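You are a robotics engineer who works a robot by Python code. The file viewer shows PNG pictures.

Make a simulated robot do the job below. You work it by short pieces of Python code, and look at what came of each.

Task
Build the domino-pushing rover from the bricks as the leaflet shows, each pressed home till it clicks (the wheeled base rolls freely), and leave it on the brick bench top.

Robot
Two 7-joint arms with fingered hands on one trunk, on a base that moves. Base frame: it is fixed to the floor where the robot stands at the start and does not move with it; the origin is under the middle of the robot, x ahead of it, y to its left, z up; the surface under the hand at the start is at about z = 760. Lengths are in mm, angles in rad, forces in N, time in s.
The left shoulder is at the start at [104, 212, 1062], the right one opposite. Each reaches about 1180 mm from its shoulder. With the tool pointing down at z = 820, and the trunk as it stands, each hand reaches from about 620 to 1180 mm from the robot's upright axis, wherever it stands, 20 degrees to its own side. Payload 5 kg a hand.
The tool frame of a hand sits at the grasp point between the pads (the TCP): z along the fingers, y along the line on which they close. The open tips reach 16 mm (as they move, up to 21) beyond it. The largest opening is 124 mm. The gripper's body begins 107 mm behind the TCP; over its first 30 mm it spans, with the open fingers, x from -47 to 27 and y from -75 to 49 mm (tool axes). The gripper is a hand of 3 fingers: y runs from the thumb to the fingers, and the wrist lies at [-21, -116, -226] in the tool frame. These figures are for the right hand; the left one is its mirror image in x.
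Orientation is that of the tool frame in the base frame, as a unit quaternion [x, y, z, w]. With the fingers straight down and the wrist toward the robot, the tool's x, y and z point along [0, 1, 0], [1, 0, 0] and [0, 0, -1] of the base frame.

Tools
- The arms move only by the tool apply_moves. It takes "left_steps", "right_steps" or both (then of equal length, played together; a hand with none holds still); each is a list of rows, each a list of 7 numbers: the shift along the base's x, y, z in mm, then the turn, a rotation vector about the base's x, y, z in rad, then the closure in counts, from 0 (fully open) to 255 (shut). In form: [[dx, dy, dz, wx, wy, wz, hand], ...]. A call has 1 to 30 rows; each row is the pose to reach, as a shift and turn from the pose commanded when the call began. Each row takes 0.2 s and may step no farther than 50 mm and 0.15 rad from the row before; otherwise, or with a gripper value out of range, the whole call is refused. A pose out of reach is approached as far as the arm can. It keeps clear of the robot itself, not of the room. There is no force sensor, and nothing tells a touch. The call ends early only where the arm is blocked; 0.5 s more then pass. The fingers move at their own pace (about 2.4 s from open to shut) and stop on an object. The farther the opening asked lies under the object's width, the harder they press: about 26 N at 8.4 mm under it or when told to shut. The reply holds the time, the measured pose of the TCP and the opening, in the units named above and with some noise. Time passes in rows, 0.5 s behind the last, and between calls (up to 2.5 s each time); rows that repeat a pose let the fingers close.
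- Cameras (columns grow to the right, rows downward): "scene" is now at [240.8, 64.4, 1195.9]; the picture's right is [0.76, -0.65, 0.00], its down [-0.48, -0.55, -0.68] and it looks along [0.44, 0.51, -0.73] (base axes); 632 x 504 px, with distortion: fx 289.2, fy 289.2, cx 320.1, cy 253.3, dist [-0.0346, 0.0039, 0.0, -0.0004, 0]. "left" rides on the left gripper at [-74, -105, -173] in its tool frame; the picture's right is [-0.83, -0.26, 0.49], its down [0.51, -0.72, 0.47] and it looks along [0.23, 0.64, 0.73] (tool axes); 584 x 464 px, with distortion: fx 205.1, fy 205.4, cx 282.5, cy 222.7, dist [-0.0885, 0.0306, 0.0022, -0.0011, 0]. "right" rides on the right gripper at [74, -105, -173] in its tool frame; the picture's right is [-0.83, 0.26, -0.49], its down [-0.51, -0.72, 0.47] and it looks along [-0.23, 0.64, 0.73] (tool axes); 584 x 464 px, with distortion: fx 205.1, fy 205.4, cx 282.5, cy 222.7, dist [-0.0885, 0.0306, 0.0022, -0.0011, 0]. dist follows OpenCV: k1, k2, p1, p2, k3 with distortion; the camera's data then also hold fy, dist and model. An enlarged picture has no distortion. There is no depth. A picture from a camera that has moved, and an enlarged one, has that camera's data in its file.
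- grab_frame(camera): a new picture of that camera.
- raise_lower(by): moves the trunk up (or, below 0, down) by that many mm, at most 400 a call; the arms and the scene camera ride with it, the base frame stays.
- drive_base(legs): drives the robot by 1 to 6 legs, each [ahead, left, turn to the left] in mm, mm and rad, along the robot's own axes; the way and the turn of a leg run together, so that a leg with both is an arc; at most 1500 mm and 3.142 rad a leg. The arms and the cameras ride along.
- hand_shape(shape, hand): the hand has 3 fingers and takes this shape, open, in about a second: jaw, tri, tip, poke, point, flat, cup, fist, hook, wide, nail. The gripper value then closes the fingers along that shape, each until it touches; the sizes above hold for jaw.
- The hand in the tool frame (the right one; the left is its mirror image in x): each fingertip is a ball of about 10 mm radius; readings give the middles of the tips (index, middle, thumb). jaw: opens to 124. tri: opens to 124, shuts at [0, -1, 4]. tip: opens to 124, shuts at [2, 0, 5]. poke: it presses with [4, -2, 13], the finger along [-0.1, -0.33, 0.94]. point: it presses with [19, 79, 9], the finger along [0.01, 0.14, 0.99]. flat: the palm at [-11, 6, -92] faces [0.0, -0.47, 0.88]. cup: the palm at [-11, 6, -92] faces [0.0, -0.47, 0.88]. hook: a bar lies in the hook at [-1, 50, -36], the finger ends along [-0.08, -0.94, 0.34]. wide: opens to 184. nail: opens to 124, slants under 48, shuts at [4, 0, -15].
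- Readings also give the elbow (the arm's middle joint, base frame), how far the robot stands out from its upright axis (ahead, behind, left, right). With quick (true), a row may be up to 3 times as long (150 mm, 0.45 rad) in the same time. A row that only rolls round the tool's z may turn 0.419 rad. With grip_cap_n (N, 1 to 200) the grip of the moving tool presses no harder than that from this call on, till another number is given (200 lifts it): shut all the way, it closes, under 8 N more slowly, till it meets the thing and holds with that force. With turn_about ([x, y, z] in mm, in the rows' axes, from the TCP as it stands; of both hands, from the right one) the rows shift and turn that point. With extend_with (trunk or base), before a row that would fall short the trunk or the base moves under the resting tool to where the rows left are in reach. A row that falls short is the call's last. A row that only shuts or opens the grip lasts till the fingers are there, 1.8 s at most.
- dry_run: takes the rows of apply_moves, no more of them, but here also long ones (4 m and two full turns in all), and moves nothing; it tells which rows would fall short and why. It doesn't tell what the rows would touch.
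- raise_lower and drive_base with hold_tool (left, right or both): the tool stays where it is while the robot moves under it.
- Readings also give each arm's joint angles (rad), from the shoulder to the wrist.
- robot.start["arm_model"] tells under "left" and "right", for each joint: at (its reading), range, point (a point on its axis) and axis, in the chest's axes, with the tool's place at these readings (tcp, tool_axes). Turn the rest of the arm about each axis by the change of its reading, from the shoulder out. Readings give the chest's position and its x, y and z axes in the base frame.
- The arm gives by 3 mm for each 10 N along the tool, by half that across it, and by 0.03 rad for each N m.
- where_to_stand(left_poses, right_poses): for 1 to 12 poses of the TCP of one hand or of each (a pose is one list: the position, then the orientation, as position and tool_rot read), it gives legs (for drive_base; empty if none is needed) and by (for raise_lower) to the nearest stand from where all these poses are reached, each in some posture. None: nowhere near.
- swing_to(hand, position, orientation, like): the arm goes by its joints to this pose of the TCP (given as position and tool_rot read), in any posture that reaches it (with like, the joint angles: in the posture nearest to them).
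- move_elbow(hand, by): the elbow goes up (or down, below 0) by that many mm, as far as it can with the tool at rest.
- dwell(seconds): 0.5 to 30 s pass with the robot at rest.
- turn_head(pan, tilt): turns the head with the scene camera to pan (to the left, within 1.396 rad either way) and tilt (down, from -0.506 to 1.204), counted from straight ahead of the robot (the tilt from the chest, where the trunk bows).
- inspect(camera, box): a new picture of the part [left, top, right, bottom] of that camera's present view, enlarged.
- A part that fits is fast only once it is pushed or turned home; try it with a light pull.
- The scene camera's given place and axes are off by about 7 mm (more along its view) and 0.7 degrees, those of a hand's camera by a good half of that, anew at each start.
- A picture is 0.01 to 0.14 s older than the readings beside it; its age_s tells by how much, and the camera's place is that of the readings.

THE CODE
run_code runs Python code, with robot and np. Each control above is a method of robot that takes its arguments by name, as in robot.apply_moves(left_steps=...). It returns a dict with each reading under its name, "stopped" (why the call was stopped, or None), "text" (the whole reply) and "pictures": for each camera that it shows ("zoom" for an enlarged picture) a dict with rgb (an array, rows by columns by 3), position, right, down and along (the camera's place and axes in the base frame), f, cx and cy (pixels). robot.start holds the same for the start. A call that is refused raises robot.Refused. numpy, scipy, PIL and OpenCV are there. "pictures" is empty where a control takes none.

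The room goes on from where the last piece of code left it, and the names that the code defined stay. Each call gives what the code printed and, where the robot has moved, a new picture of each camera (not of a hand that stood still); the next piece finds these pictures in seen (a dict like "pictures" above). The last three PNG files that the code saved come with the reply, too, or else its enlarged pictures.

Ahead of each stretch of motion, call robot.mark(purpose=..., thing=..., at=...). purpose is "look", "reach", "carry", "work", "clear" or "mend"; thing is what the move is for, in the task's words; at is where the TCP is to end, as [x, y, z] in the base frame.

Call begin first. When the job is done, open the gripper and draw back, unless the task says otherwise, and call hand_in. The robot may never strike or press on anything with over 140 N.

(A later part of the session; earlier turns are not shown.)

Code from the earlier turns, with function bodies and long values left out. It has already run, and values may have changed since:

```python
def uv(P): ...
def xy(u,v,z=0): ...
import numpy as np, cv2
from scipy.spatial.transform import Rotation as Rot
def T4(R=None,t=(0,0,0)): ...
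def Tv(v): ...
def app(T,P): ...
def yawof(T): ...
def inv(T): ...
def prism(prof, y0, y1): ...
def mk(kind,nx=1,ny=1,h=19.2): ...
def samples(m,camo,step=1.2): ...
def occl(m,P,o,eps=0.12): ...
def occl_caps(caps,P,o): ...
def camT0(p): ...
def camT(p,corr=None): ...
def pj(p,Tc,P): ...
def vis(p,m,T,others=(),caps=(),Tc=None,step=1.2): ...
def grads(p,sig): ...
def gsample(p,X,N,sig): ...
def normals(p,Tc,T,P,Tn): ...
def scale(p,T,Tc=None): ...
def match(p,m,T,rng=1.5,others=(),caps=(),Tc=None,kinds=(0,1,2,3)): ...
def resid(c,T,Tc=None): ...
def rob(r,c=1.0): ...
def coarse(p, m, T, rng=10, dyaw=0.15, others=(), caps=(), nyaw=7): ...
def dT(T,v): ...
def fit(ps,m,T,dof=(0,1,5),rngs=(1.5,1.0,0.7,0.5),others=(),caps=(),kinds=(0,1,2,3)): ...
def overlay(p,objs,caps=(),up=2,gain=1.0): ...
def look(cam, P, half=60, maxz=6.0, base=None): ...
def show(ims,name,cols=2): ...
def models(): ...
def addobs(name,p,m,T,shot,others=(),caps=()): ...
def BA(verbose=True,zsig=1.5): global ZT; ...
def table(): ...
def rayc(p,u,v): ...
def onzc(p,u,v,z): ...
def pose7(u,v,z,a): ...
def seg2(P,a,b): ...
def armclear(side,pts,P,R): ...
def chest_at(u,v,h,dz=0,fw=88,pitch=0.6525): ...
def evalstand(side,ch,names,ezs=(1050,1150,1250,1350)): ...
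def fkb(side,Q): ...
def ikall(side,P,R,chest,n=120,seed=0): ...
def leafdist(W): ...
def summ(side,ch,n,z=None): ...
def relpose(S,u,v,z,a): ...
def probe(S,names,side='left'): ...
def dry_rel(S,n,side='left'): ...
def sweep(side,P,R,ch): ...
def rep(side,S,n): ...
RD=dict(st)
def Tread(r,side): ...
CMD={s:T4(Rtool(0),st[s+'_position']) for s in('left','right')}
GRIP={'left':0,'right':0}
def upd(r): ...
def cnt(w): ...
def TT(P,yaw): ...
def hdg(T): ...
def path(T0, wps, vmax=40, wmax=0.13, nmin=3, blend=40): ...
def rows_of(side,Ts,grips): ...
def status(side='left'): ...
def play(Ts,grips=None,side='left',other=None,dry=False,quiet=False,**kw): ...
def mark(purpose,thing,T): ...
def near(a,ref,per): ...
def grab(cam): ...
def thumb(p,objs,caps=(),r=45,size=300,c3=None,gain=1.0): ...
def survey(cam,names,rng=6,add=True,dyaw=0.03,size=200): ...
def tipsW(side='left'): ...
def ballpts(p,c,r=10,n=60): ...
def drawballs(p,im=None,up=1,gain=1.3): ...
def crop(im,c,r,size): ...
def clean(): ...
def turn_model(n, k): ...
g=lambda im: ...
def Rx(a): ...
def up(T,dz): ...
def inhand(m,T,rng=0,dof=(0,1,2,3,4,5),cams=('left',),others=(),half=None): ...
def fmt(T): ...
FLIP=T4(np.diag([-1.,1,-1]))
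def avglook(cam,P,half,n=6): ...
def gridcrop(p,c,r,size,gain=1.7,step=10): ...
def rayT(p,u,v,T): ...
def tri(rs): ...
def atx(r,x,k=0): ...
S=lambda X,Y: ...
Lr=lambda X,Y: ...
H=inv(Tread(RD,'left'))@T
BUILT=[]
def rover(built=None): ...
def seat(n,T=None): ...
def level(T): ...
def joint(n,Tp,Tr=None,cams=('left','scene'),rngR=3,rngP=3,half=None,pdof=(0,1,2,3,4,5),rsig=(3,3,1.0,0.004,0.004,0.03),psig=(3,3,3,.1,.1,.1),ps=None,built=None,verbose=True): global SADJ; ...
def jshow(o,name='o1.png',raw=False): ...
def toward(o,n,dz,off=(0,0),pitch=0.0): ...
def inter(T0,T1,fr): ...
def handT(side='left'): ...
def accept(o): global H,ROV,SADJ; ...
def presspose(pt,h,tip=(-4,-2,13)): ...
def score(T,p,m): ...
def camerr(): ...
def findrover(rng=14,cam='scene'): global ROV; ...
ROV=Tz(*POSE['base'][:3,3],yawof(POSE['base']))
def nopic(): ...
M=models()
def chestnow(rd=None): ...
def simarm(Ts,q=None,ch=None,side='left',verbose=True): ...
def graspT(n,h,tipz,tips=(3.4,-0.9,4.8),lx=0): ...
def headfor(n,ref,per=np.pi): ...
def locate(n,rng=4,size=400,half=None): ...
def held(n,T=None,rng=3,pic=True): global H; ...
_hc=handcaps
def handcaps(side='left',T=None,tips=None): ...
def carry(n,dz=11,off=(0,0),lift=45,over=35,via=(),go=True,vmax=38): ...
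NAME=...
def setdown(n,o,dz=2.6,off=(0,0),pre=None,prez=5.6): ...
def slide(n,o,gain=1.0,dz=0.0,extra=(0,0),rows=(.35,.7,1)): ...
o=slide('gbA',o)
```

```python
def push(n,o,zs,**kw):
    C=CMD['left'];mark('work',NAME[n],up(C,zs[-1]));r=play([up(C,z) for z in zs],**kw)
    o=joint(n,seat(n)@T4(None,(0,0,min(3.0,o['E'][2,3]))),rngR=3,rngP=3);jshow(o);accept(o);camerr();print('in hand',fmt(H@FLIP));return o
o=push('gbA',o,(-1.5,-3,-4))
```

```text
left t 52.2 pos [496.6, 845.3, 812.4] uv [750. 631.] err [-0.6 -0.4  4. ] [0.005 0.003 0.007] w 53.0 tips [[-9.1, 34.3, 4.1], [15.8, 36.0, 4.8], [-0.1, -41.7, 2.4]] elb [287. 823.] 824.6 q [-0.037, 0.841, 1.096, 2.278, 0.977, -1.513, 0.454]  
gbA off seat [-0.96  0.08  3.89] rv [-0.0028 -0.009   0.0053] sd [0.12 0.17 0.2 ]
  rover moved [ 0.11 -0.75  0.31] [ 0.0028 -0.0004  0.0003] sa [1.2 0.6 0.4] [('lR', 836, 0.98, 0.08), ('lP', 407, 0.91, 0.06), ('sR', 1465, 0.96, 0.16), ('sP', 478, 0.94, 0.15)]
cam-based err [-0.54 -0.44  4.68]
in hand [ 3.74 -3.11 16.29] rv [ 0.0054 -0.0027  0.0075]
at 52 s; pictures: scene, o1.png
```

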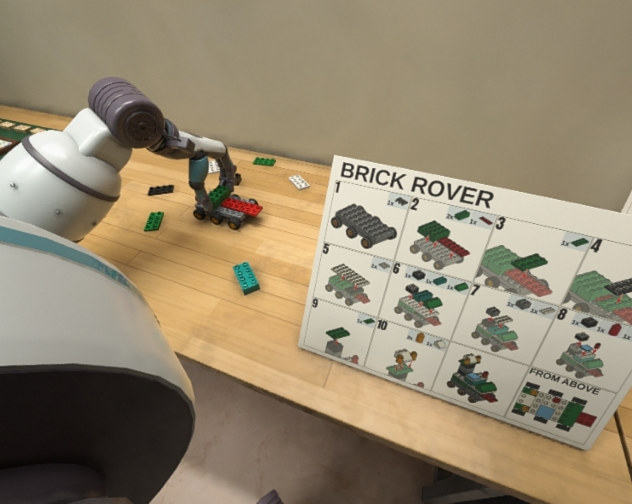

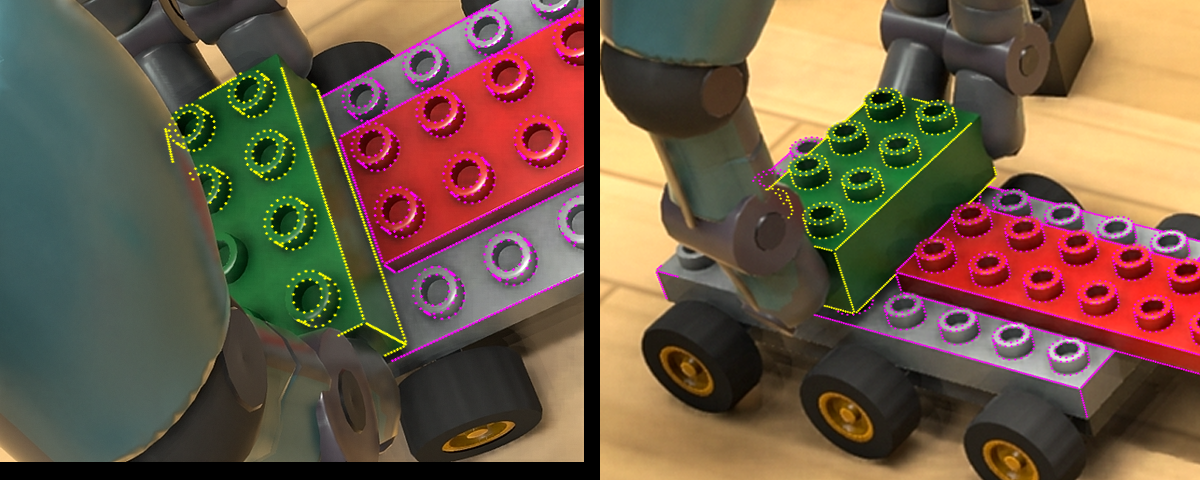

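```python
TRACK=[]
def nudge(n,o,dv,rows=(.5,1),rot=False,purpose='carry',show_=True):
    # dv in the rover's axes
    C=CMD['left'];Tc_=T4(None,level(o['Tr'])[:3,:3]@np.array(dv,float))@C
    if rot:
        tgt=seat(n,level(o['Tr']))@T4(None,o['E'][:3,3]+dv);Tc_=tgt@inv(o['Tp'])@C
    mark(purpose,NAME[n],Tc_);e0=Tread(RD,'left')[:3,3]-C[:3,3];r=play(inter(C,Tc_,rows))
    E0=o['E'].copy();o=joint(n,handT()@H,rngR=2.5,rngP=2);accept(o);e1=Tread(RD,'left')[:3,3]-CMD['left'][:3,3]
    if show_:jshow(o)
    rec=dict(cmd=np.round(dv,2),act=np.round(o['E'][:3,3]-E0[:3,3],2),dread=np.round(ROV[:3,:3].T@(e1-e0),2),rot=rot);TRACK.append(rec);print(rec);return o
o=nudge('gbA',o,(0.96,-0.08,5.4),rows=(.4,.8,1))
```

```text
left t 53.3 pos [497.8, 843.8, 814.2] uv [751. 629.] err [ 0.3 -0.9  0.4] [0.005 0.003 0.007] w 53.2 tips [[-9.4, 36.3, 5.1], [15.8, 36.0, 4.8], [-0.1, -41.7, 2.4]] elb [288. 823.] 822.9 q [-0.035, 0.846, 1.096, 2.281, 0.979, -1.518, 0.459]  
gbA off seat [0.28 0.46 5.2 ] rv [-0.002  -0.0046  0.0064] sd [0.12 0.17 0.2 ]
  rover moved [-0.12 -1.   -0.38] [ 0.0029 -0.001  -0.0009] sa [ 0.   1.  -0.1] [('lR', 843, 0.98, 0.07), ('lP', 408, 0.93, 0.07), ('sR', 1503, 0.97, 0.16), ('sP', 480, 0.95, 0.16)]
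{'cmd': array([ 0.96, -0.08,  5.4 ]), 'act': array([1.24, 0.39, 1.31]), 'dread': array([ 0.84,  0.76, -3.6 ]), 'rot': False}
at 53 s; pictures: scene, o1.png
```

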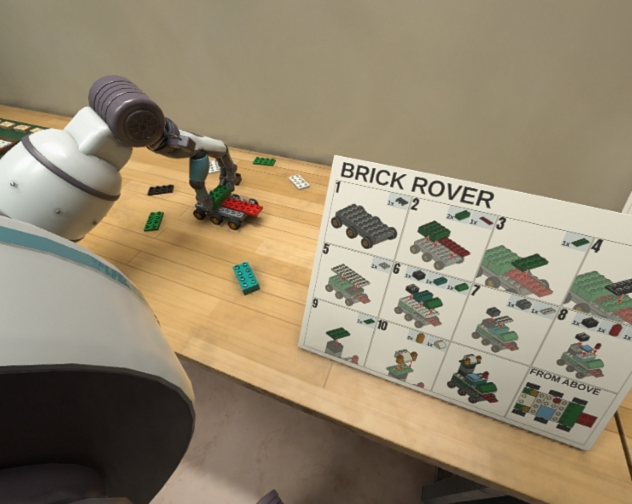

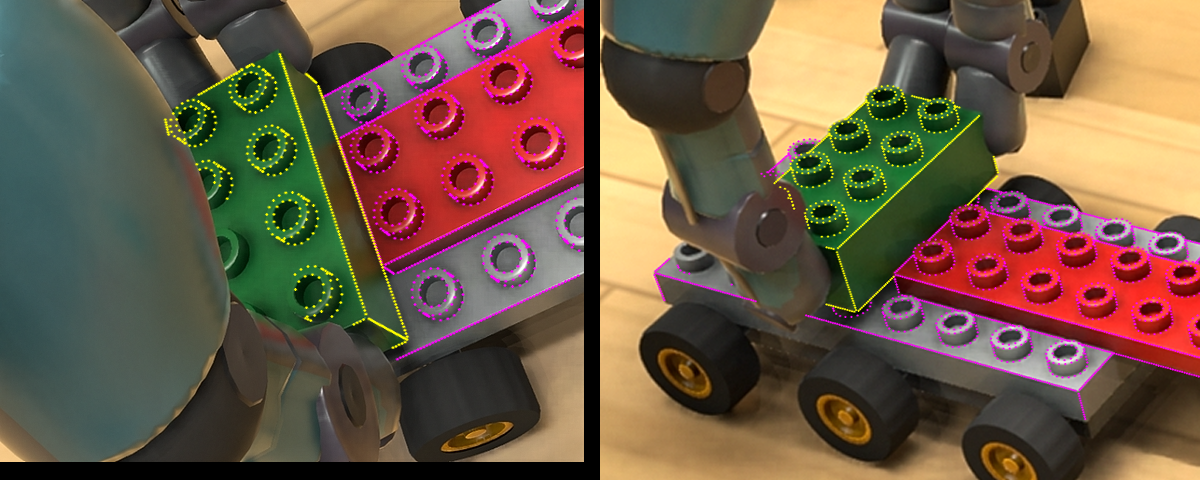

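```python
o=nudge('gbA',o,(-0.28,-0.46,-2.6))
```

```text
left t 54.1 pos [497.3, 844.6, 813.3] uv [750. 630.] err [ 0.4 -0.3  2.1] [0.005 0.002 0.   ] w 53.2 tips [[-9.4, 36.3, 5.1], [15.8, 36.0, 4.8], [-0.7, -42.0, 2.9]] elb [284. 825.] 820.2 q [-0.037, 0.841, 1.096, 2.278, 0.981, -1.511, 0.447]  
gbA off seat [ 0.09 -0.02  3.39] rv [-0.0033  0.0036  0.0011] sd [0.13 0.18 0.2 ]
  rover moved [-1.51  1.41  0.52] [ 0.0036 -0.0002  0.0067] sa [0.9 1.7 0.9] [('lR', 854, 0.98, 0.08), ('lP', 374, 0.95, 0.07), ('sR', 1489, 0.97, 0.16), ('sP', 473, 0.95, 0.15)]
{'cmd': array([-0.28, -0.46, -2.6 ]), 'act': array([-0.18, -0.48, -1.81]), 'dread': array([-0.63,  0.24,  1.7 ]), 'rot': False}
at 54 s; pictures: scene, o1.png
```

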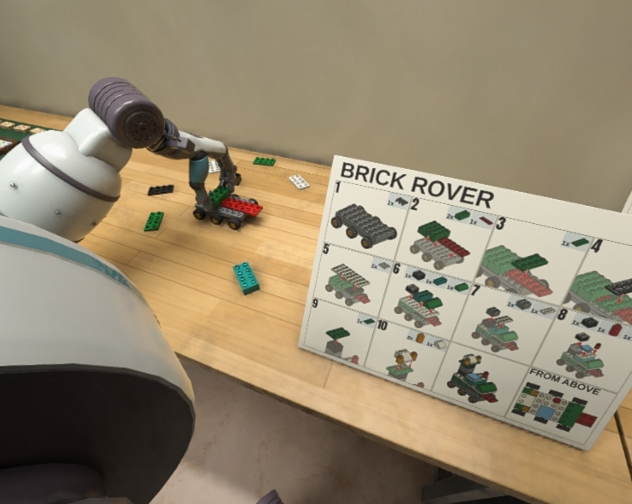

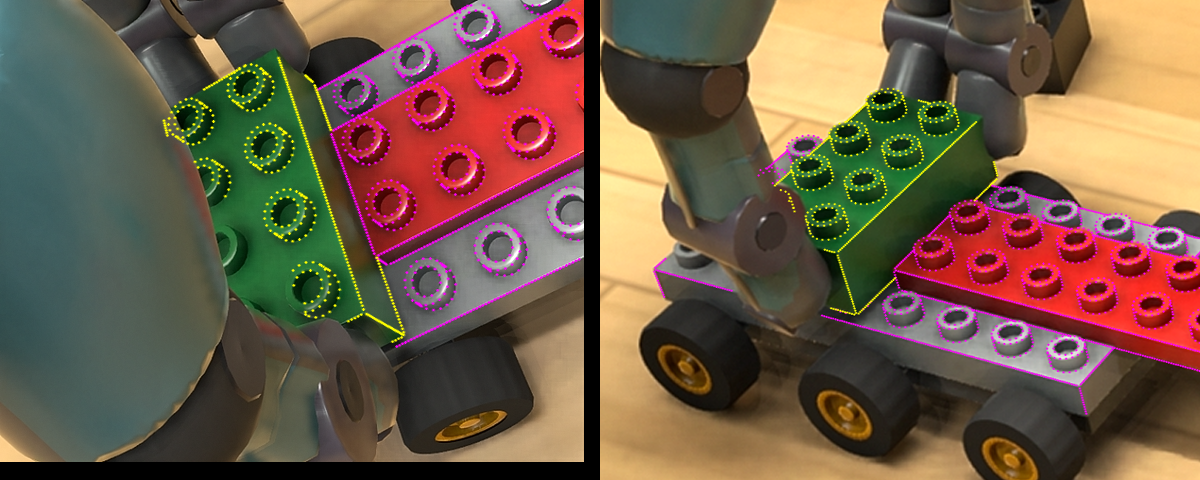

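```python
o=push('gbA',o,(-3,-6,-9,-12))
```

```text
left t 55.1 pos [496.8, 843.8, 806.7] uv [750. 630.] err [-0.1 -1.1  7.5] [ 0.006  0.001 -0.002] w 53.0 tips [[-9.4, 36.3, 5.1], [15.8, 36.0, 4.8], [-1.1, -42.1, 2.8]] elb [281. 824.] 822.4 q [-0.038, 0.834, 1.086, 2.279, 0.97, -1.499, 0.447]  
gbA off seat [ 0.01 -0.07  0.29] rv [-0.0018  0.0211  0.0013] sd [0.13 0.18 0.21]
  rover moved [ 1.42 -0.87 -0.76] [ 0.0024 -0.0005 -0.0004] sa [ 0.2  1.4 -0.1] [('lR', 818, 0.99, 0.07), ('lP', 357, 0.93, 0.07), ('sR', 1452, 0.96, 0.16), ('sP', 460, 0.93, 0.16)]
cam-based err [-0.52 -0.72  8.78]
in hand [ 3.89 -3.28 15.39] rv [ 0.0098  0.0277 -0.0014]
at 55 s; pictures: scene, left, o1.png
```

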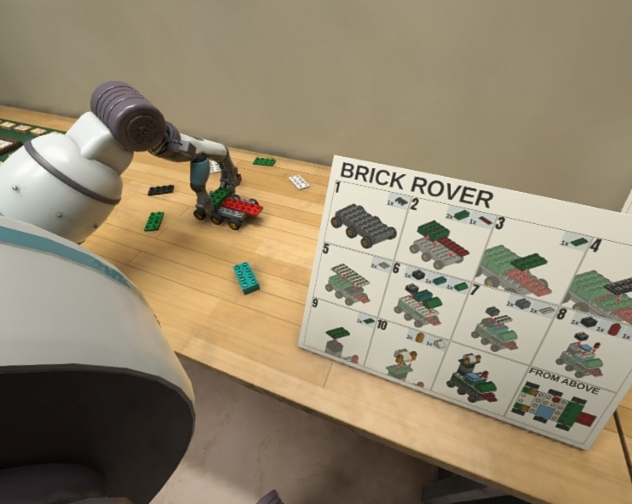

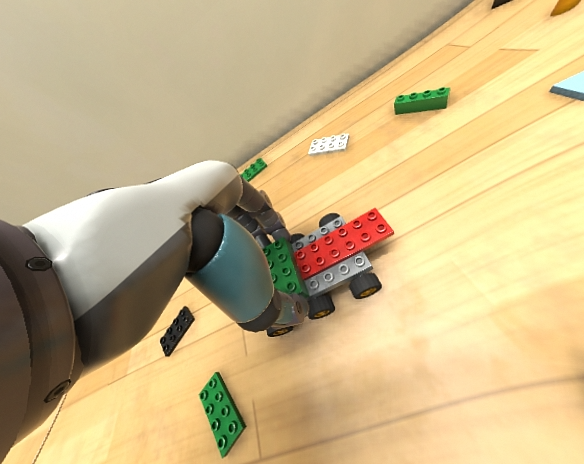

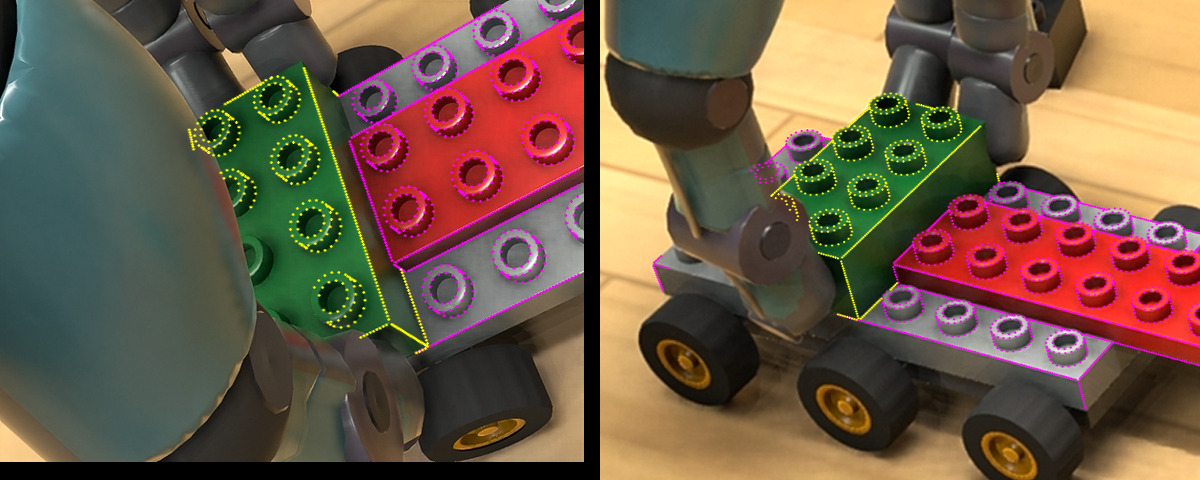

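```python
o=push('gbA',o,(-2.5,-5))
```

```text
left t 55.8 pos [497.3, 844.1, 806.0] uv [750. 630.] err [ 0.4 -0.8 11.8] [ 0.009 -0.003  0.   ] w 53.5 tips [[-9.4, 36.3, 5.1], [15.8, 36.0, 4.8], [-1.5, -41.3, 3.3]] elb [280. 822.] 820.0 q [-0.038, 0.833, 1.084, 2.278, 0.97, -1.494, 0.442]  
gbA off seat [ 0.   -0.04 -0.08] rv [-0.0041  0.0054  0.0011] sd [0.16 0.18 0.21]
  rover moved [-0.59  0.57  0.86] [ 0.0033 -0.0003  0.0005] sa [0.8 1.5 0.7] [('lR', 831, 0.99, 0.08), ('lP', 324, 0.93, 0.07), ('sR', 1459, 0.96, 0.16), ('sP', 447, 0.94, 0.16)]
cam-based err [-0.49  0.   14.09]
in hand [ 3.8  -2.96 15.2 ] rv [ 0.0123  0.0111 -0.0009]
at 56 s; pictures: scene, o1.png
```

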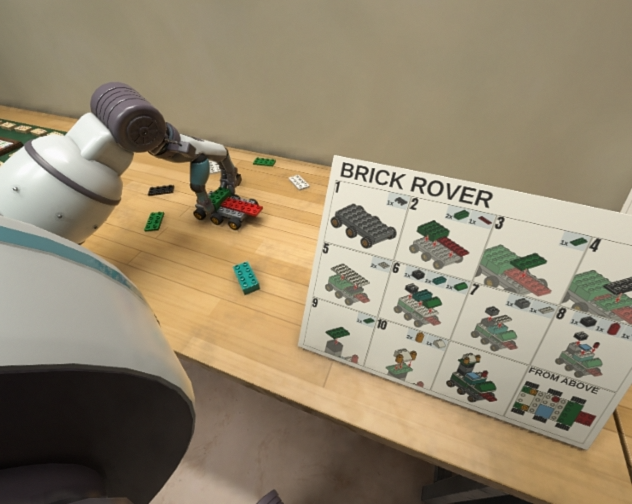

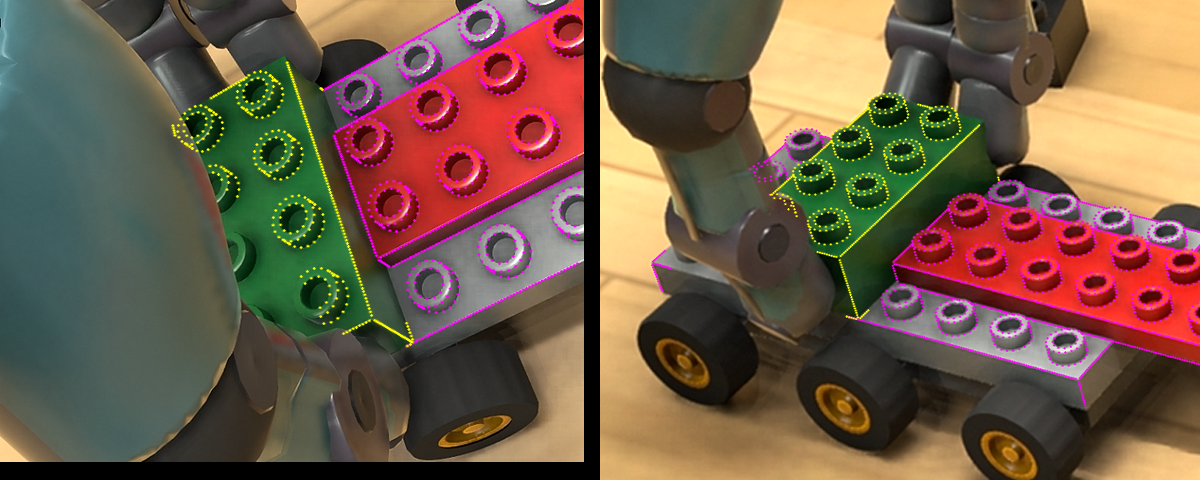

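```python
def pull(n,o,dz=3.0):
    C=CMD['left'];e=0.5*(Tread(RD,'left')[2,3]+handT()[2,3])-C[2,3];Tn=up(C,e);mark('work',NAME[n],up(Tn,dz))
    r=play([up(C,e*.4),up(C,e*.8),up(Tn,dz*.4),up(Tn,dz)]);z0=ROV[2,3]
    o2=joint(n,handT()@H,Tr=up(ROV,dz*.7),rngR=2.5,rngP=2,rsig=(3,3,3,.04,.04,.03));print('rover lifted by',round(o2['Tr'][2,3]-z0,1));jshow(o2);return Tn,o2
Tn,o2=pull('gbA',o)
```

```text
left t 56.8 pos [495.8, 845.6, 808.9] uv [749. 632.] err [-1.1  0.7 -1.2] [0.003 0.004 0.   ] w 52.6 tips [[-9.4, 36.3, 5.1], [15.8, 36.0, 4.8], [-1.4, -42.1, 2.6]] elb [282. 824.] 821.1 q [-0.037, 0.834, 1.094, 2.279, 0.979, -1.508, 0.443]  
gbA off seat [ 0.04 -0.11 -0.  ] rv [-0.0061  0.0059  0.0008] sd [0.13 0.18 0.21]
  rover moved [-1.28 -0.87 -1.91] [ 0.0033  0.0063 -0.0025] sa [0.9 1.5 0.6] [('lR', 856, 0.99, 0.08), ('lP', 363, 0.93, 0.07), ('sR', 1475, 0.96, 0.16), ('sP', 462, 0.94, 0.16)]
rover lifted by 0.2
at 57 s; pictures: scene, o1.png
```

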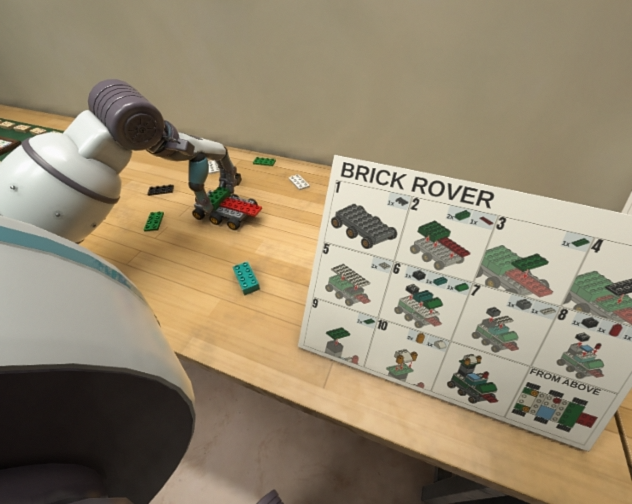

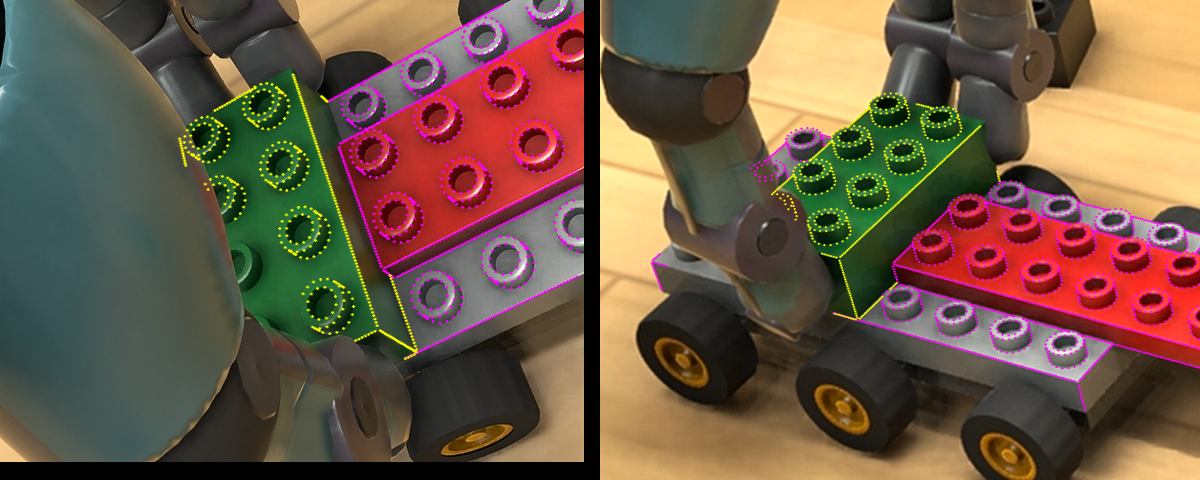

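```python
BUILT.append('gbA')
def release_go(n,nxt,pre,wopen,wnext,lift=60,via=(),over=45,settle=-1.5,dry=False,Tg=None,vmax=38):
    C=up(CMD['left'],settle)
    T1=[C,C];Ts=path(C,[up(C,lift)]+list(via)+[up(pre,over),pre],vmax=vmax,blend=35)
    simarm(Ts+([Tg] if Tg is not None else []))
    if dry:play((T1+Ts+([Tg] if Tg is not None else []))[-30:],dry=True);return
    k=max(i for i,T in enumerate(Ts) if T[2,3]<C[2,3]+lift*0.75 and i<len(Ts)//2)+1
    mark('clear',NAME[n],Ts[k-1]);g0=GRIP['left']
    if wopen==wnext or True:
        gr=[cnt(wopen)]*(len(T1)+k)+[cnt(wnext)]*(len(Ts)-k)
    play(T1[:1],[gr[0]],quiet=True) if False else None
    mark('reach',NAME[nxt],pre if Tg is None else Tg)
    return play(T1+Ts,gr)
h=headfor('gbB',8);Tg=graspT('gbB',h,13.5,tips=(4.4,-1.5,4.8));pre=up(Tg,45)
release_go('gbA','gbB',pre,76,76,dry=True,Tg=Tg);nopic()
```

```text
sim: end elbow [712. 452.] 1207 lowest elbow over bench 865 leaflet clear 65 err 0.0 q [-0.49  2.53  0.8   1.64  1.19 -1.09  1.79]
24 rows: every row is in reach
left fingertips at the last pose, as now bent (base frame): [[924.0, 407.0, 772.0], [913.0, 428.0, 772.0], [851.0, 378.0, 774.0]]
at 57 s; pictures: scene, o1.png
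```

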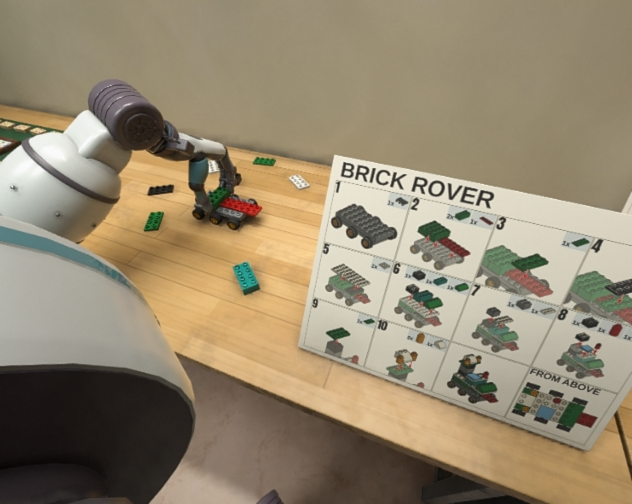

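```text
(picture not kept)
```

```python
def armclear(side,pts,P,R):
    s=np.linspace(0,1,15);mx=-1 if side=='left' else 1
    el,wr=pts[3],pts[5];rad=np.interp(s,[0,.3,.5,.72,.85,1],[65,55,70,70,45,50])
    c=[(leafdist(el+s[:,None]*(wr-el))-rad).min(),(leafdist(pts[1]+s[:,None]*(el-pts[1]))-70).min()]
    palm=P+R@np.array([-10*mx,-15,-110]);c.append((leafdist(wr+s[:,None]*(palm-wr))-50).min())
    c.append(leafdist(P+R@np.array([74*mx,-105,-173]))[0]-30)
    return min(c)
def release(n,wopen,lift=40,settle=-1.5,**kw):
    C=up(CMD['left'],settle);mark('clear',NAME[n],up(C,lift))
    return play([C,C]+[up(C,lift*f) for f in(.12,.45,.8,1)],cnt(wopen),quiet=True,**kw)
def reach(n,pre,w,via=(),over=45,dry=False,Tg=None,vmax=40,purpose='reach'):
    Ts=path(CMD['left'],list(via)+([up(pre,over)] if over else [])+[pre],vmax=vmax,blend=45)
    simarm(Ts+([Tg] if Tg is not None else []))
    if dry:return play(Ts+([Tg] if Tg is not None else []),dry=True)
    mark(purpose,NAME[n],pre if Tg is None else Tg);return play(Ts,cnt(w) if w is not None else None)
release('gbA',76)
p=findrover(5)
via=[TT(xy(880,430,880),h-0.05)]
reach('gbB',pre,76,via,Tg=Tg,dry=True)
reach('gbB',pre,76,via,Tg=Tg)
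locate('gbB')
```

```text
rover moved [-1.9 -1.   0. ] -0.003 [(0.17, 0.97)]
sim: end elbow [712. 451.] 1209 lowest elbow over bench 855 leaflet clear 98 err 0.0 q [-0.49  2.53  0.79  1.64  1.19 -1.08  1.79]
20 rows: every row is in reach
left fingertips at the last pose, as now bent (base frame): [[935.0, 412.0, 772.0], [923.0, 433.0, 772.0], [844.0, 375.0, 773.0]]
sim: end elbow [712. 451.] 1209 lowest elbow over bench 855 leaflet clear 98 err 0.0 q [-0.49  2.53  0.79  1.64  1.19 -1.08  1.79]
left t 62.7 pos [887.1, 396.9, 822.7] uv [969.  78.] err [-0.6 -1.3  0.4] [-0.001  0.003  0.   ] w 75.4 tips [[-9.2, 47.0, 5.0], [15.4, 46.4, 5.2], [0.0, -48.9, 2.9]] elb [716. 479.] 1193.6 q [-0.524, 2.457, 0.963, 1.651, 1.176, -1.22, 1.702]  
gbB shift [-1.3  0.4] -0.003 [(0.12, 0.97)] free z 1.7
at 63 s; pictures: scene, left, o1.png
```

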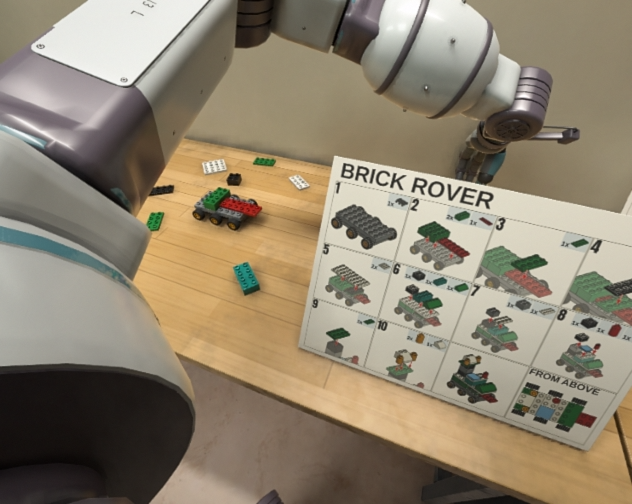

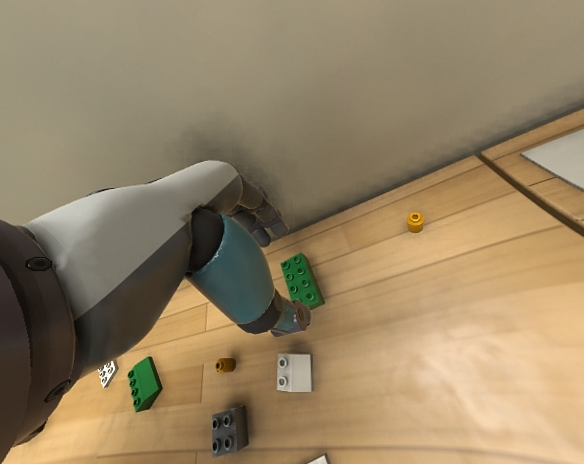

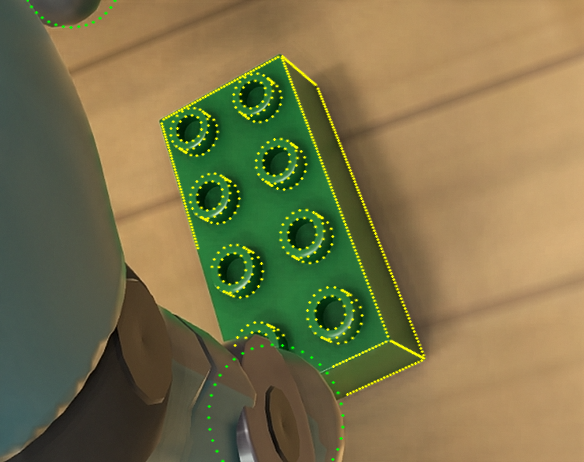

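```python
def grasp(n,Tg,wclose=255,slow=18,**kw):
    mark('reach',NAME[n],Tg);Ts=path(CMD['left'],[up(Tg,slow),Tg],vmax=22,blend=10)
    r=play(Ts+[Tg],[GRIP['left']]*len(Ts)+[wclose],**kw);return held(n)
h=headfor('gbB',8);Tg=graspT('gbB',h,14,tips=(2.0,-1.8,4.8))
T=grasp('gbB',Tg)
```

```text
left t 65.2 pos [885.6, 399.9, 778.9] uv [968.  82.] err [-0.  -1.1  1.1] [-0.002  0.004  0.003] w 57.7 tips [[-8.6, 36.6, 4.9], [15.4, 38.5, 5.2], [-0.8, -40.8, 3.6]] elb [721. 475.] 1173.3 q [-0.572, 2.464, 0.937, 1.648, 1.127, -1.178, 1.751]  
gbB world [883.45 402.4  761.07] rv [ 0.0101 -0.0034 -1.0888] in hand [ 2.14 -2.18 18.88] rv [-0.0125  0.0008 -0.0045] [(0.07, 0.95)]
at 65 s; pictures: scene, left, o1.png
```

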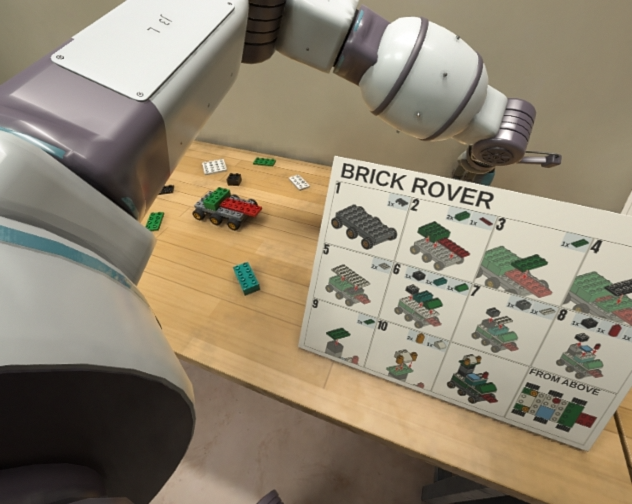

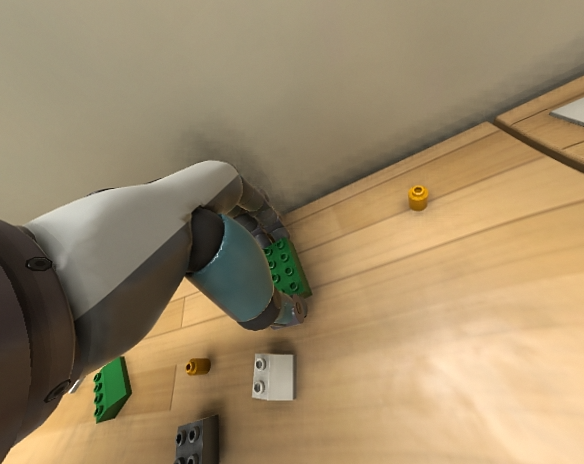

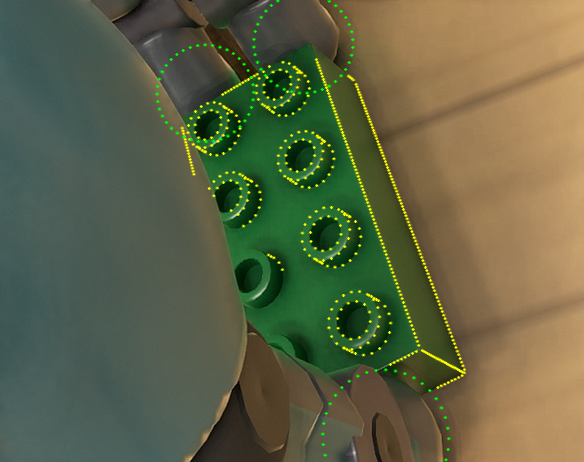

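```python
via=[TT(xy(880,430,880),h-0.05)]
Ts=carry('gbB',dz=8,off=(-3.2,0),lift=75,over=45,via=via,go=False)
carry('gbB',dz=8,off=(-3.2,0),lift=75,over=45,via=via)
o=joint('gbB',handT()@H);jshow(o);accept(o);camerr();print('in hand',fmt(H@FLIP))
```

```text
sim: end elbow [269. 838.] 846 lowest elbow over bench 891 leaflet clear 96 err 0.0 q [-0.13  0.85  1.19  2.22  1.06 -1.48  0.38]
23 rows: every row is in reach
left fingertips at the last pose, as now bent (base frame): [[521.0, 885.0, 814.0], [515.0, 907.0, 814.0], [444.0, 868.0, 816.0]]
sim: end elbow [269. 838.] 846 lowest elbow over bench 891 leaflet clear 96 err 0.0 q [-0.13  0.85  1.19  2.22  1.06 -1.48  0.38]
left t 70.1 pos [483.1, 879.7, 819.9] uv [749. 668.] err [-0.  -1.5 -0.1] [0.002 0.005 0.001] w 54.1 tips [[-8.8, 36.7, 5.0], [16.1, 37.2, 5.2], [1.2, -42.1, 3.9]] elb [270. 840.] 850.0 q [-0.143, 0.859, 1.196, 2.22, 1.058, -1.471, 0.391]  
gbB off seat [-4.03 -0.78  9.33] rv [-0.0096 -0.0085 -0.0046] sd [0.1  0.15 0.19]
  rover moved [ 0.7   0.01 -1.1 ] [ 0.003   0.0008 -0.0002] sa [0.6 0.5 0.1] [('lR', 1093, 0.98, 0.09), ('lP', 441, 0.97, 0.07), ('sR', 2126, 0.97, 0.17), ('sP', 458, 0.94, 0.15)]
cam-based err [-0.89 -0.5   0.02]
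in hand [ 2.45 -1.89 18.63] rv [-0.0104 -0.0081  0.003 ]
at 70 s; pictures: scene, left, o1.png
```

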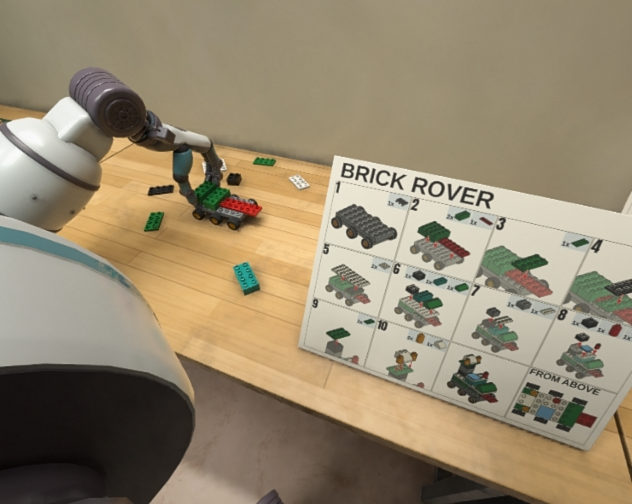

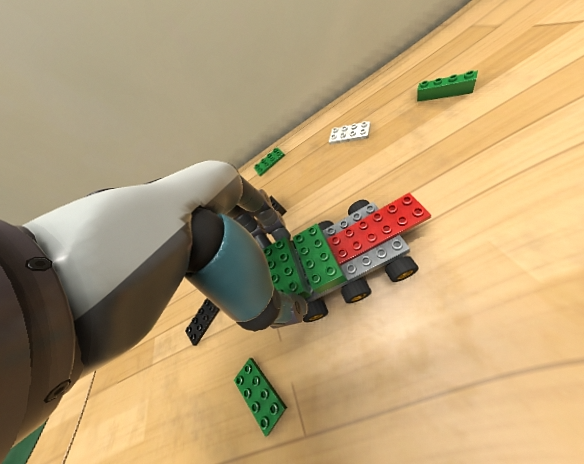

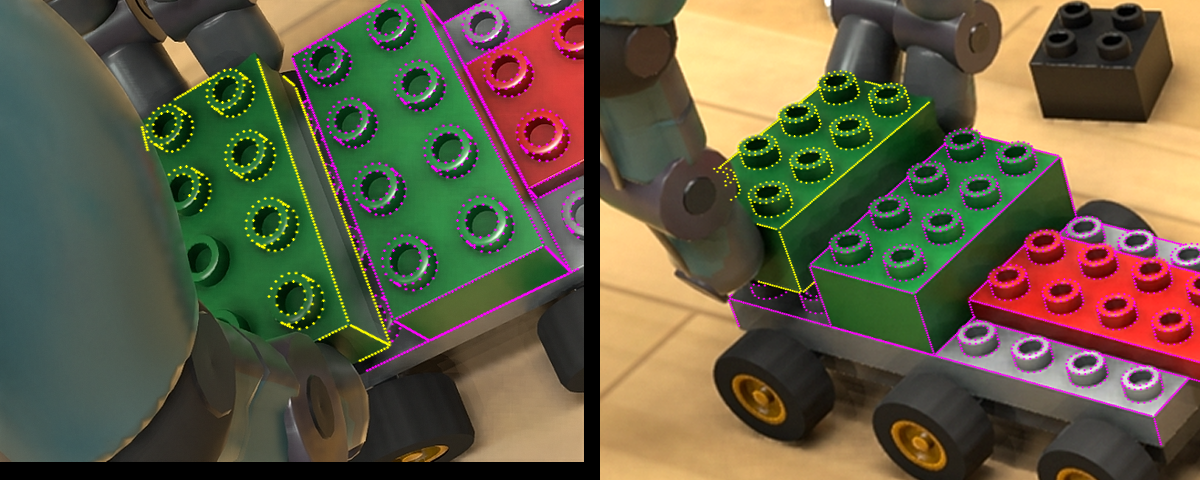

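```python
def aim(n,o,z=5.8,off=(0,0),rows=(.4,.8,1),rot=None,**kw):
    E=o['E'];rv=Rot.from_matrix(E[:3,:3]).as_rotvec()
    if rot is None: rot=bool(np.abs(rv).max()>0.013) if M[n]['kind']!='round' else bool(np.abs(rv[:2]).max()>0.04)
    return nudge(n,o,np.array([off[0],off[1],z])-E[:3,3],rows=rows,rot=rot,**kw)
o=aim('gbB',o,off=(-0.3,0))
```

```text
left t 70.9 pos [484.5, 878.1, 816.6] uv [750. 666.] err [-0.5  0.2  0.2] [0.002 0.005 0.001] w 54.1 tips [[-8.8, 36.7, 5.0], [16.1, 37.2, 5.2], [1.2, -42.1, 3.9]] elb [270. 840.] 850.0 q [-0.141, 0.859, 1.183, 2.222, 1.049, -1.464, 0.398]  
gbB off seat [-1.36  0.39  5.06] rv [-0.0091 -0.0016 -0.0052] sd [0.16 0.15 0.19]
  rover moved [-1.01  0.28  1.16] [ 0.0028  0.0009 -0.0006] sa [0.5 1.3 1.4] [('lR', 1042, 0.98, 0.08), ('lP', 361, 0.96, 0.06), ('sR', 2101, 0.98, 0.17), ('sP', 450, 0.93, 0.13)]
{'cmd': array([ 3.73,  0.78, -3.53]), 'act': array([ 2.67,  1.17, -4.27]), 'dread': array([-1.77,  0.05,  0.23]), 'rot': False}
at 71 s; pictures: scene, left, o1.png
```

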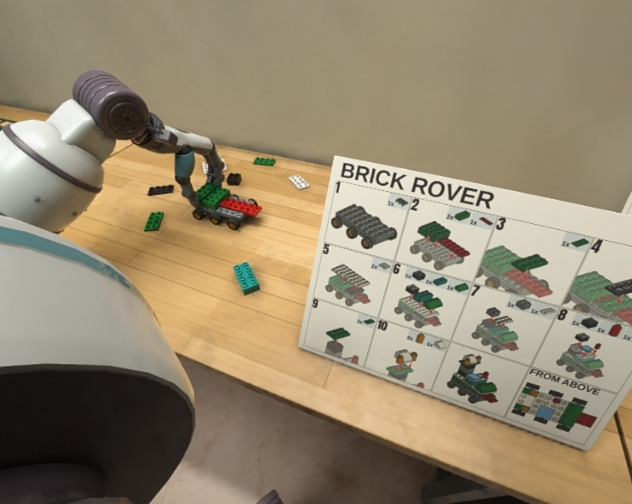

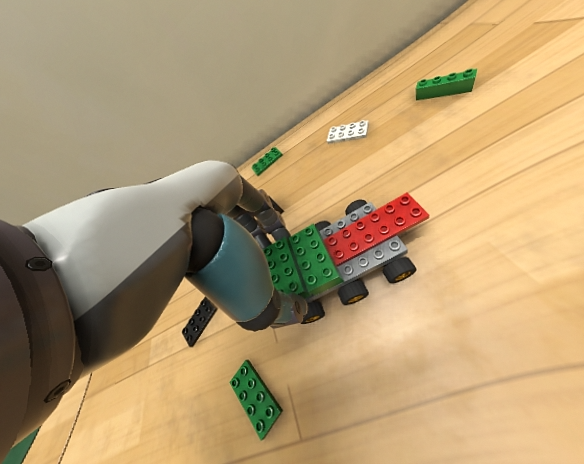

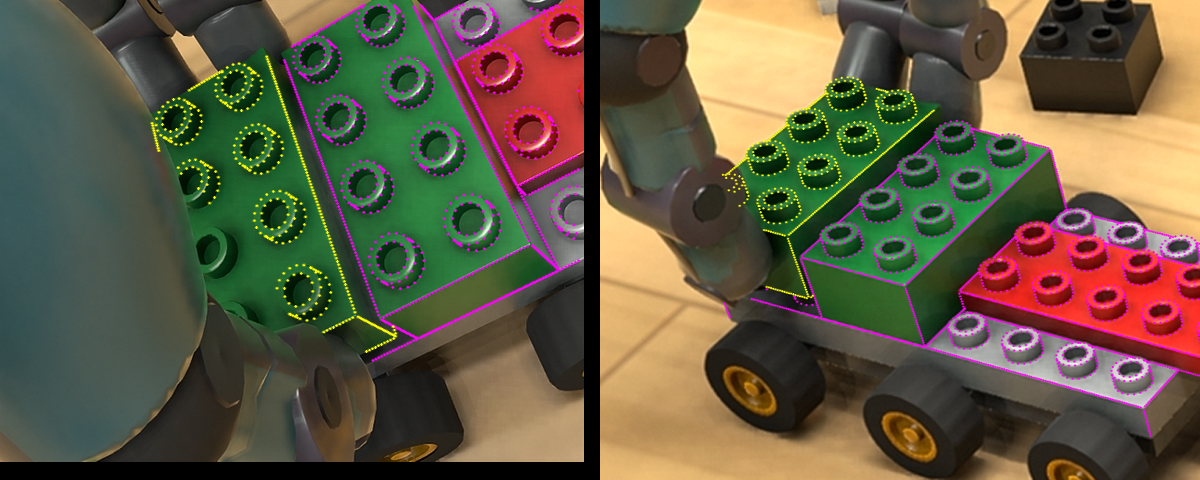

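```python
def land(n,o,z=2.7,off=(0,0)):
    E0=o['E'].copy();dv=np.array([off[0],off[1],z])-E0[:3,3];R=level(o['Tr'])[:3,:3];C=CMD['left']
    lat=R@np.array([dv[0],dv[1],0]);full=R@dv;mark('carry',NAME[n],T4(None,full)@C)
    zz=min(0,5.2-E0[2,3])
    r=play([T4(None,lat+[0,0,zz])@C,T4(None,lat+[0,0,(zz+full[2])/2])@C,T4(None,full)@C])
    o=joint(n,handT()@H,rngR=2.5,rngP=2);accept(o);jshow(o);rec=dict(cmd=np.round(dv,2),act=np.round(o['E'][:3,3]-E0[:3,3],2),land=True);TRACK.append(rec);print(rec);return o
o=land('gbB',o)
```

```text
left t 71.7 pos [485.5, 875.7, 814.6] uv [750. 664.] err [ 0.4 -0.8  0.5] [0.    0.006 0.001] w 54.1 tips [[-8.8, 36.7, 5.0], [16.1, 37.2, 5.2], [1.2, -42.1, 3.9]] elb [270. 840.] 850.0 q [-0.141, 0.859, 1.178, 2.225, 1.045, -1.464, 0.403]  
gbB off seat [-0.16 -0.05  3.9 ] rv [-0.0122 -0.003  -0.0047] sd [0.16 0.15 0.19]
  rover moved [ 2.34 -0.28 -1.16] [0.0037 0.0016 0.0017] sa [0.4 0.1 0.4] [('lR', 1000, 0.99, 0.08), ('lP', 369, 0.95, 0.05), ('sR', 2089, 0.97, 0.17), ('sP', 454, 0.94, 0.13)]
{'cmd': array([ 1.36, -0.39, -2.36]), 'act': array([ 1.2 , -0.44, -1.16]), 'land': True}
at 72 s; pictures: scene, o1.png
```

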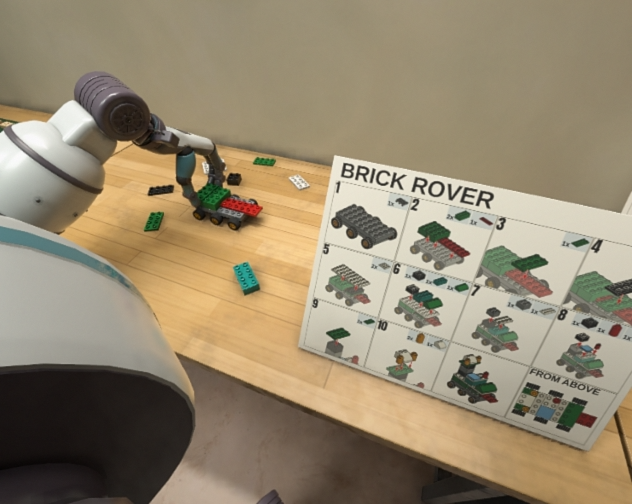

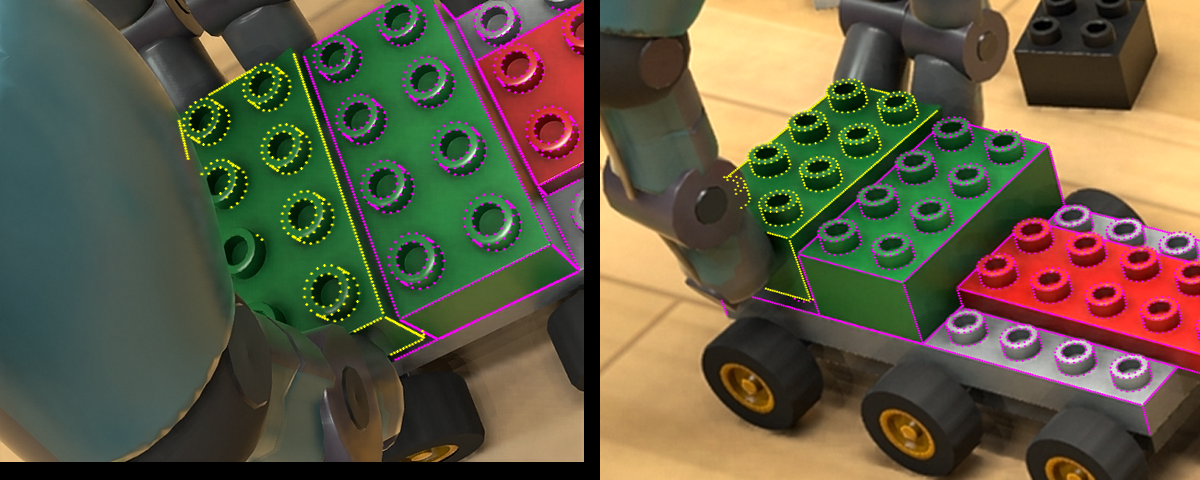

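```python
o=push('gbB',o,(-2,-5,-9,-13,-16))
```

```text
left t 73.1 pos [485.3, 875.7, 808.5] uv [750. 664.] err [ 0.2 -0.8 10.4] [ 0.006 -0.     0.005] w 54.9 tips [[-9.0, 36.0, 4.0], [15.9, 36.3, 4.5], [1.2, -42.1, 3.9]] elb [263. 840.] 846.4 q [-0.141, 0.85, 1.164, 2.224, 1.031, -1.447, 0.398]  
gbB off seat [ 0.08 -0.13  0.05] rv [-0.0024 -0.0035 -0.0008] sd [0.18 0.17 0.2 ]
  rover moved [-2.49 -1.06 -0.38] [ 0.0035  0.0013 -0.0021] sa [-1.4  0.9  0.4] [('lR', 1100, 0.98, 0.09), ('lP', 316, 0.98, 0.05), ('sR', 2073, 0.98, 0.17), ('sP', 415, 0.93, 0.15)]
cam-based err [-1.99  1.36 10.87]
in hand [ 2.4  -2.3  17.22] rv [-0.0109 -0.0069  0.0022]
at 73 s; pictures: scene, left, o1.png
```

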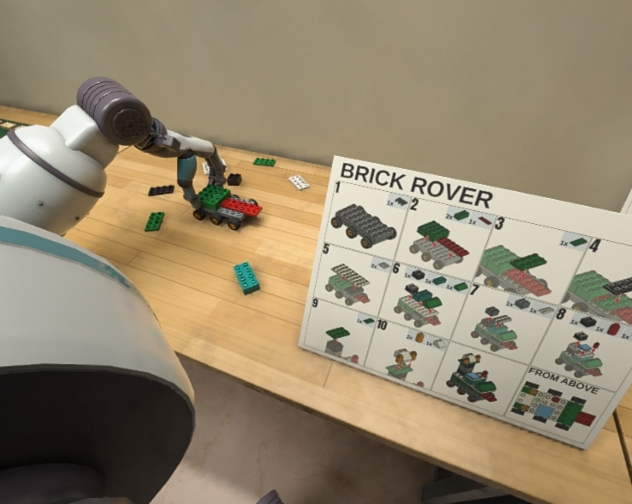

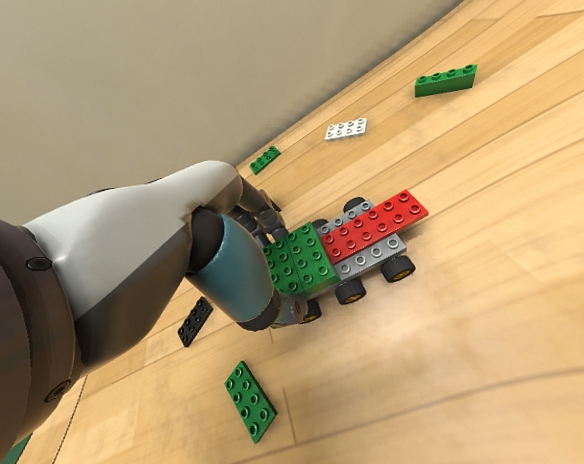

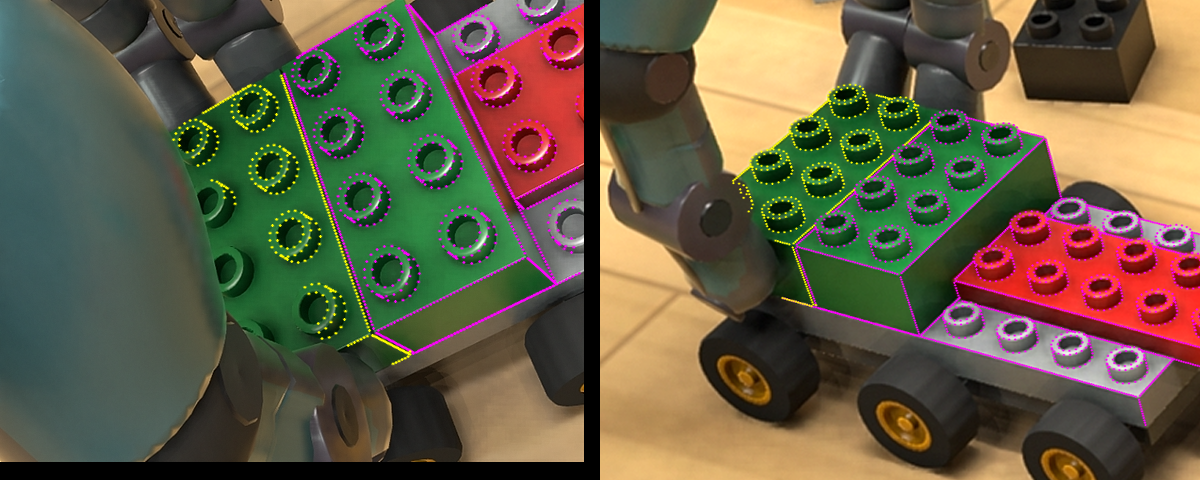

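```python
Tn,o2=pull('gbB',o,3.5)
assert abs(o2['E'][2,3])<0.5
BUILT.append('gbB');release('gbB',76,settle=-2.5)
p=findrover(6)
h=headfor('gp1',29);Tg=graspT('gp1',h,10,tips=(2.2,-1.8,4.8));pre=up(Tg,40)
reach('gp1',pre,74,Tg=Tg,via=[T4(None,xy(-30,50,12))@CMD['left']],over=30,dry=True);nopic()
```

```text
left t 74.1 pos [486.5, 875.1, 811.5] uv [750. 663.] err [ 1.4 -1.4 -0.7] [0.002 0.005 0.007] w 54.4 tips [[-9.0, 36.0, 4.0], [16.6, 36.8, 4.5], [1.2, -42.1, 3.9]] elb [267. 839.] 849.7 q [-0.14, 0.853, 1.171, 2.225, 1.038, -1.457, 0.401]  
gbB off seat [ 0.09 -0.21  0.06] rv [-0.0048 -0.0038 -0.0002] sd [0.18 0.17 0.2 ]
  rover moved [ 2.43  1.68 -1.99] [ 0.0003  0.0054 -0.0005] sa [ 0.6 -0.5  0.5] [('lR', 988, 0.98, 0.09), ('lP', 354, 0.95, 0.05), ('sR', 2080, 0.98, 0.17), ('sP', 425, 0.93, 0.15)]
rover lifted by 0.5
rover moved [-1.3 -0.2  0. ] 0.0029 [(0.18, 0.97)]
sim: end elbow [159. 798.] 800 lowest elbow over bench None leaflet clear 251 err 0.0 q [-0.18  0.59  1.27  2.31  0.77 -1.57  0.65]
10 rows: every row is in reach
left fingertips at the last pose, as now bent (base frame): [[406.0, 972.0, 768.0], [387.0, 988.0, 768.0], [335.0, 906.0, 769.0]]
at 76 s; pictures: scene, left, o1.png
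```

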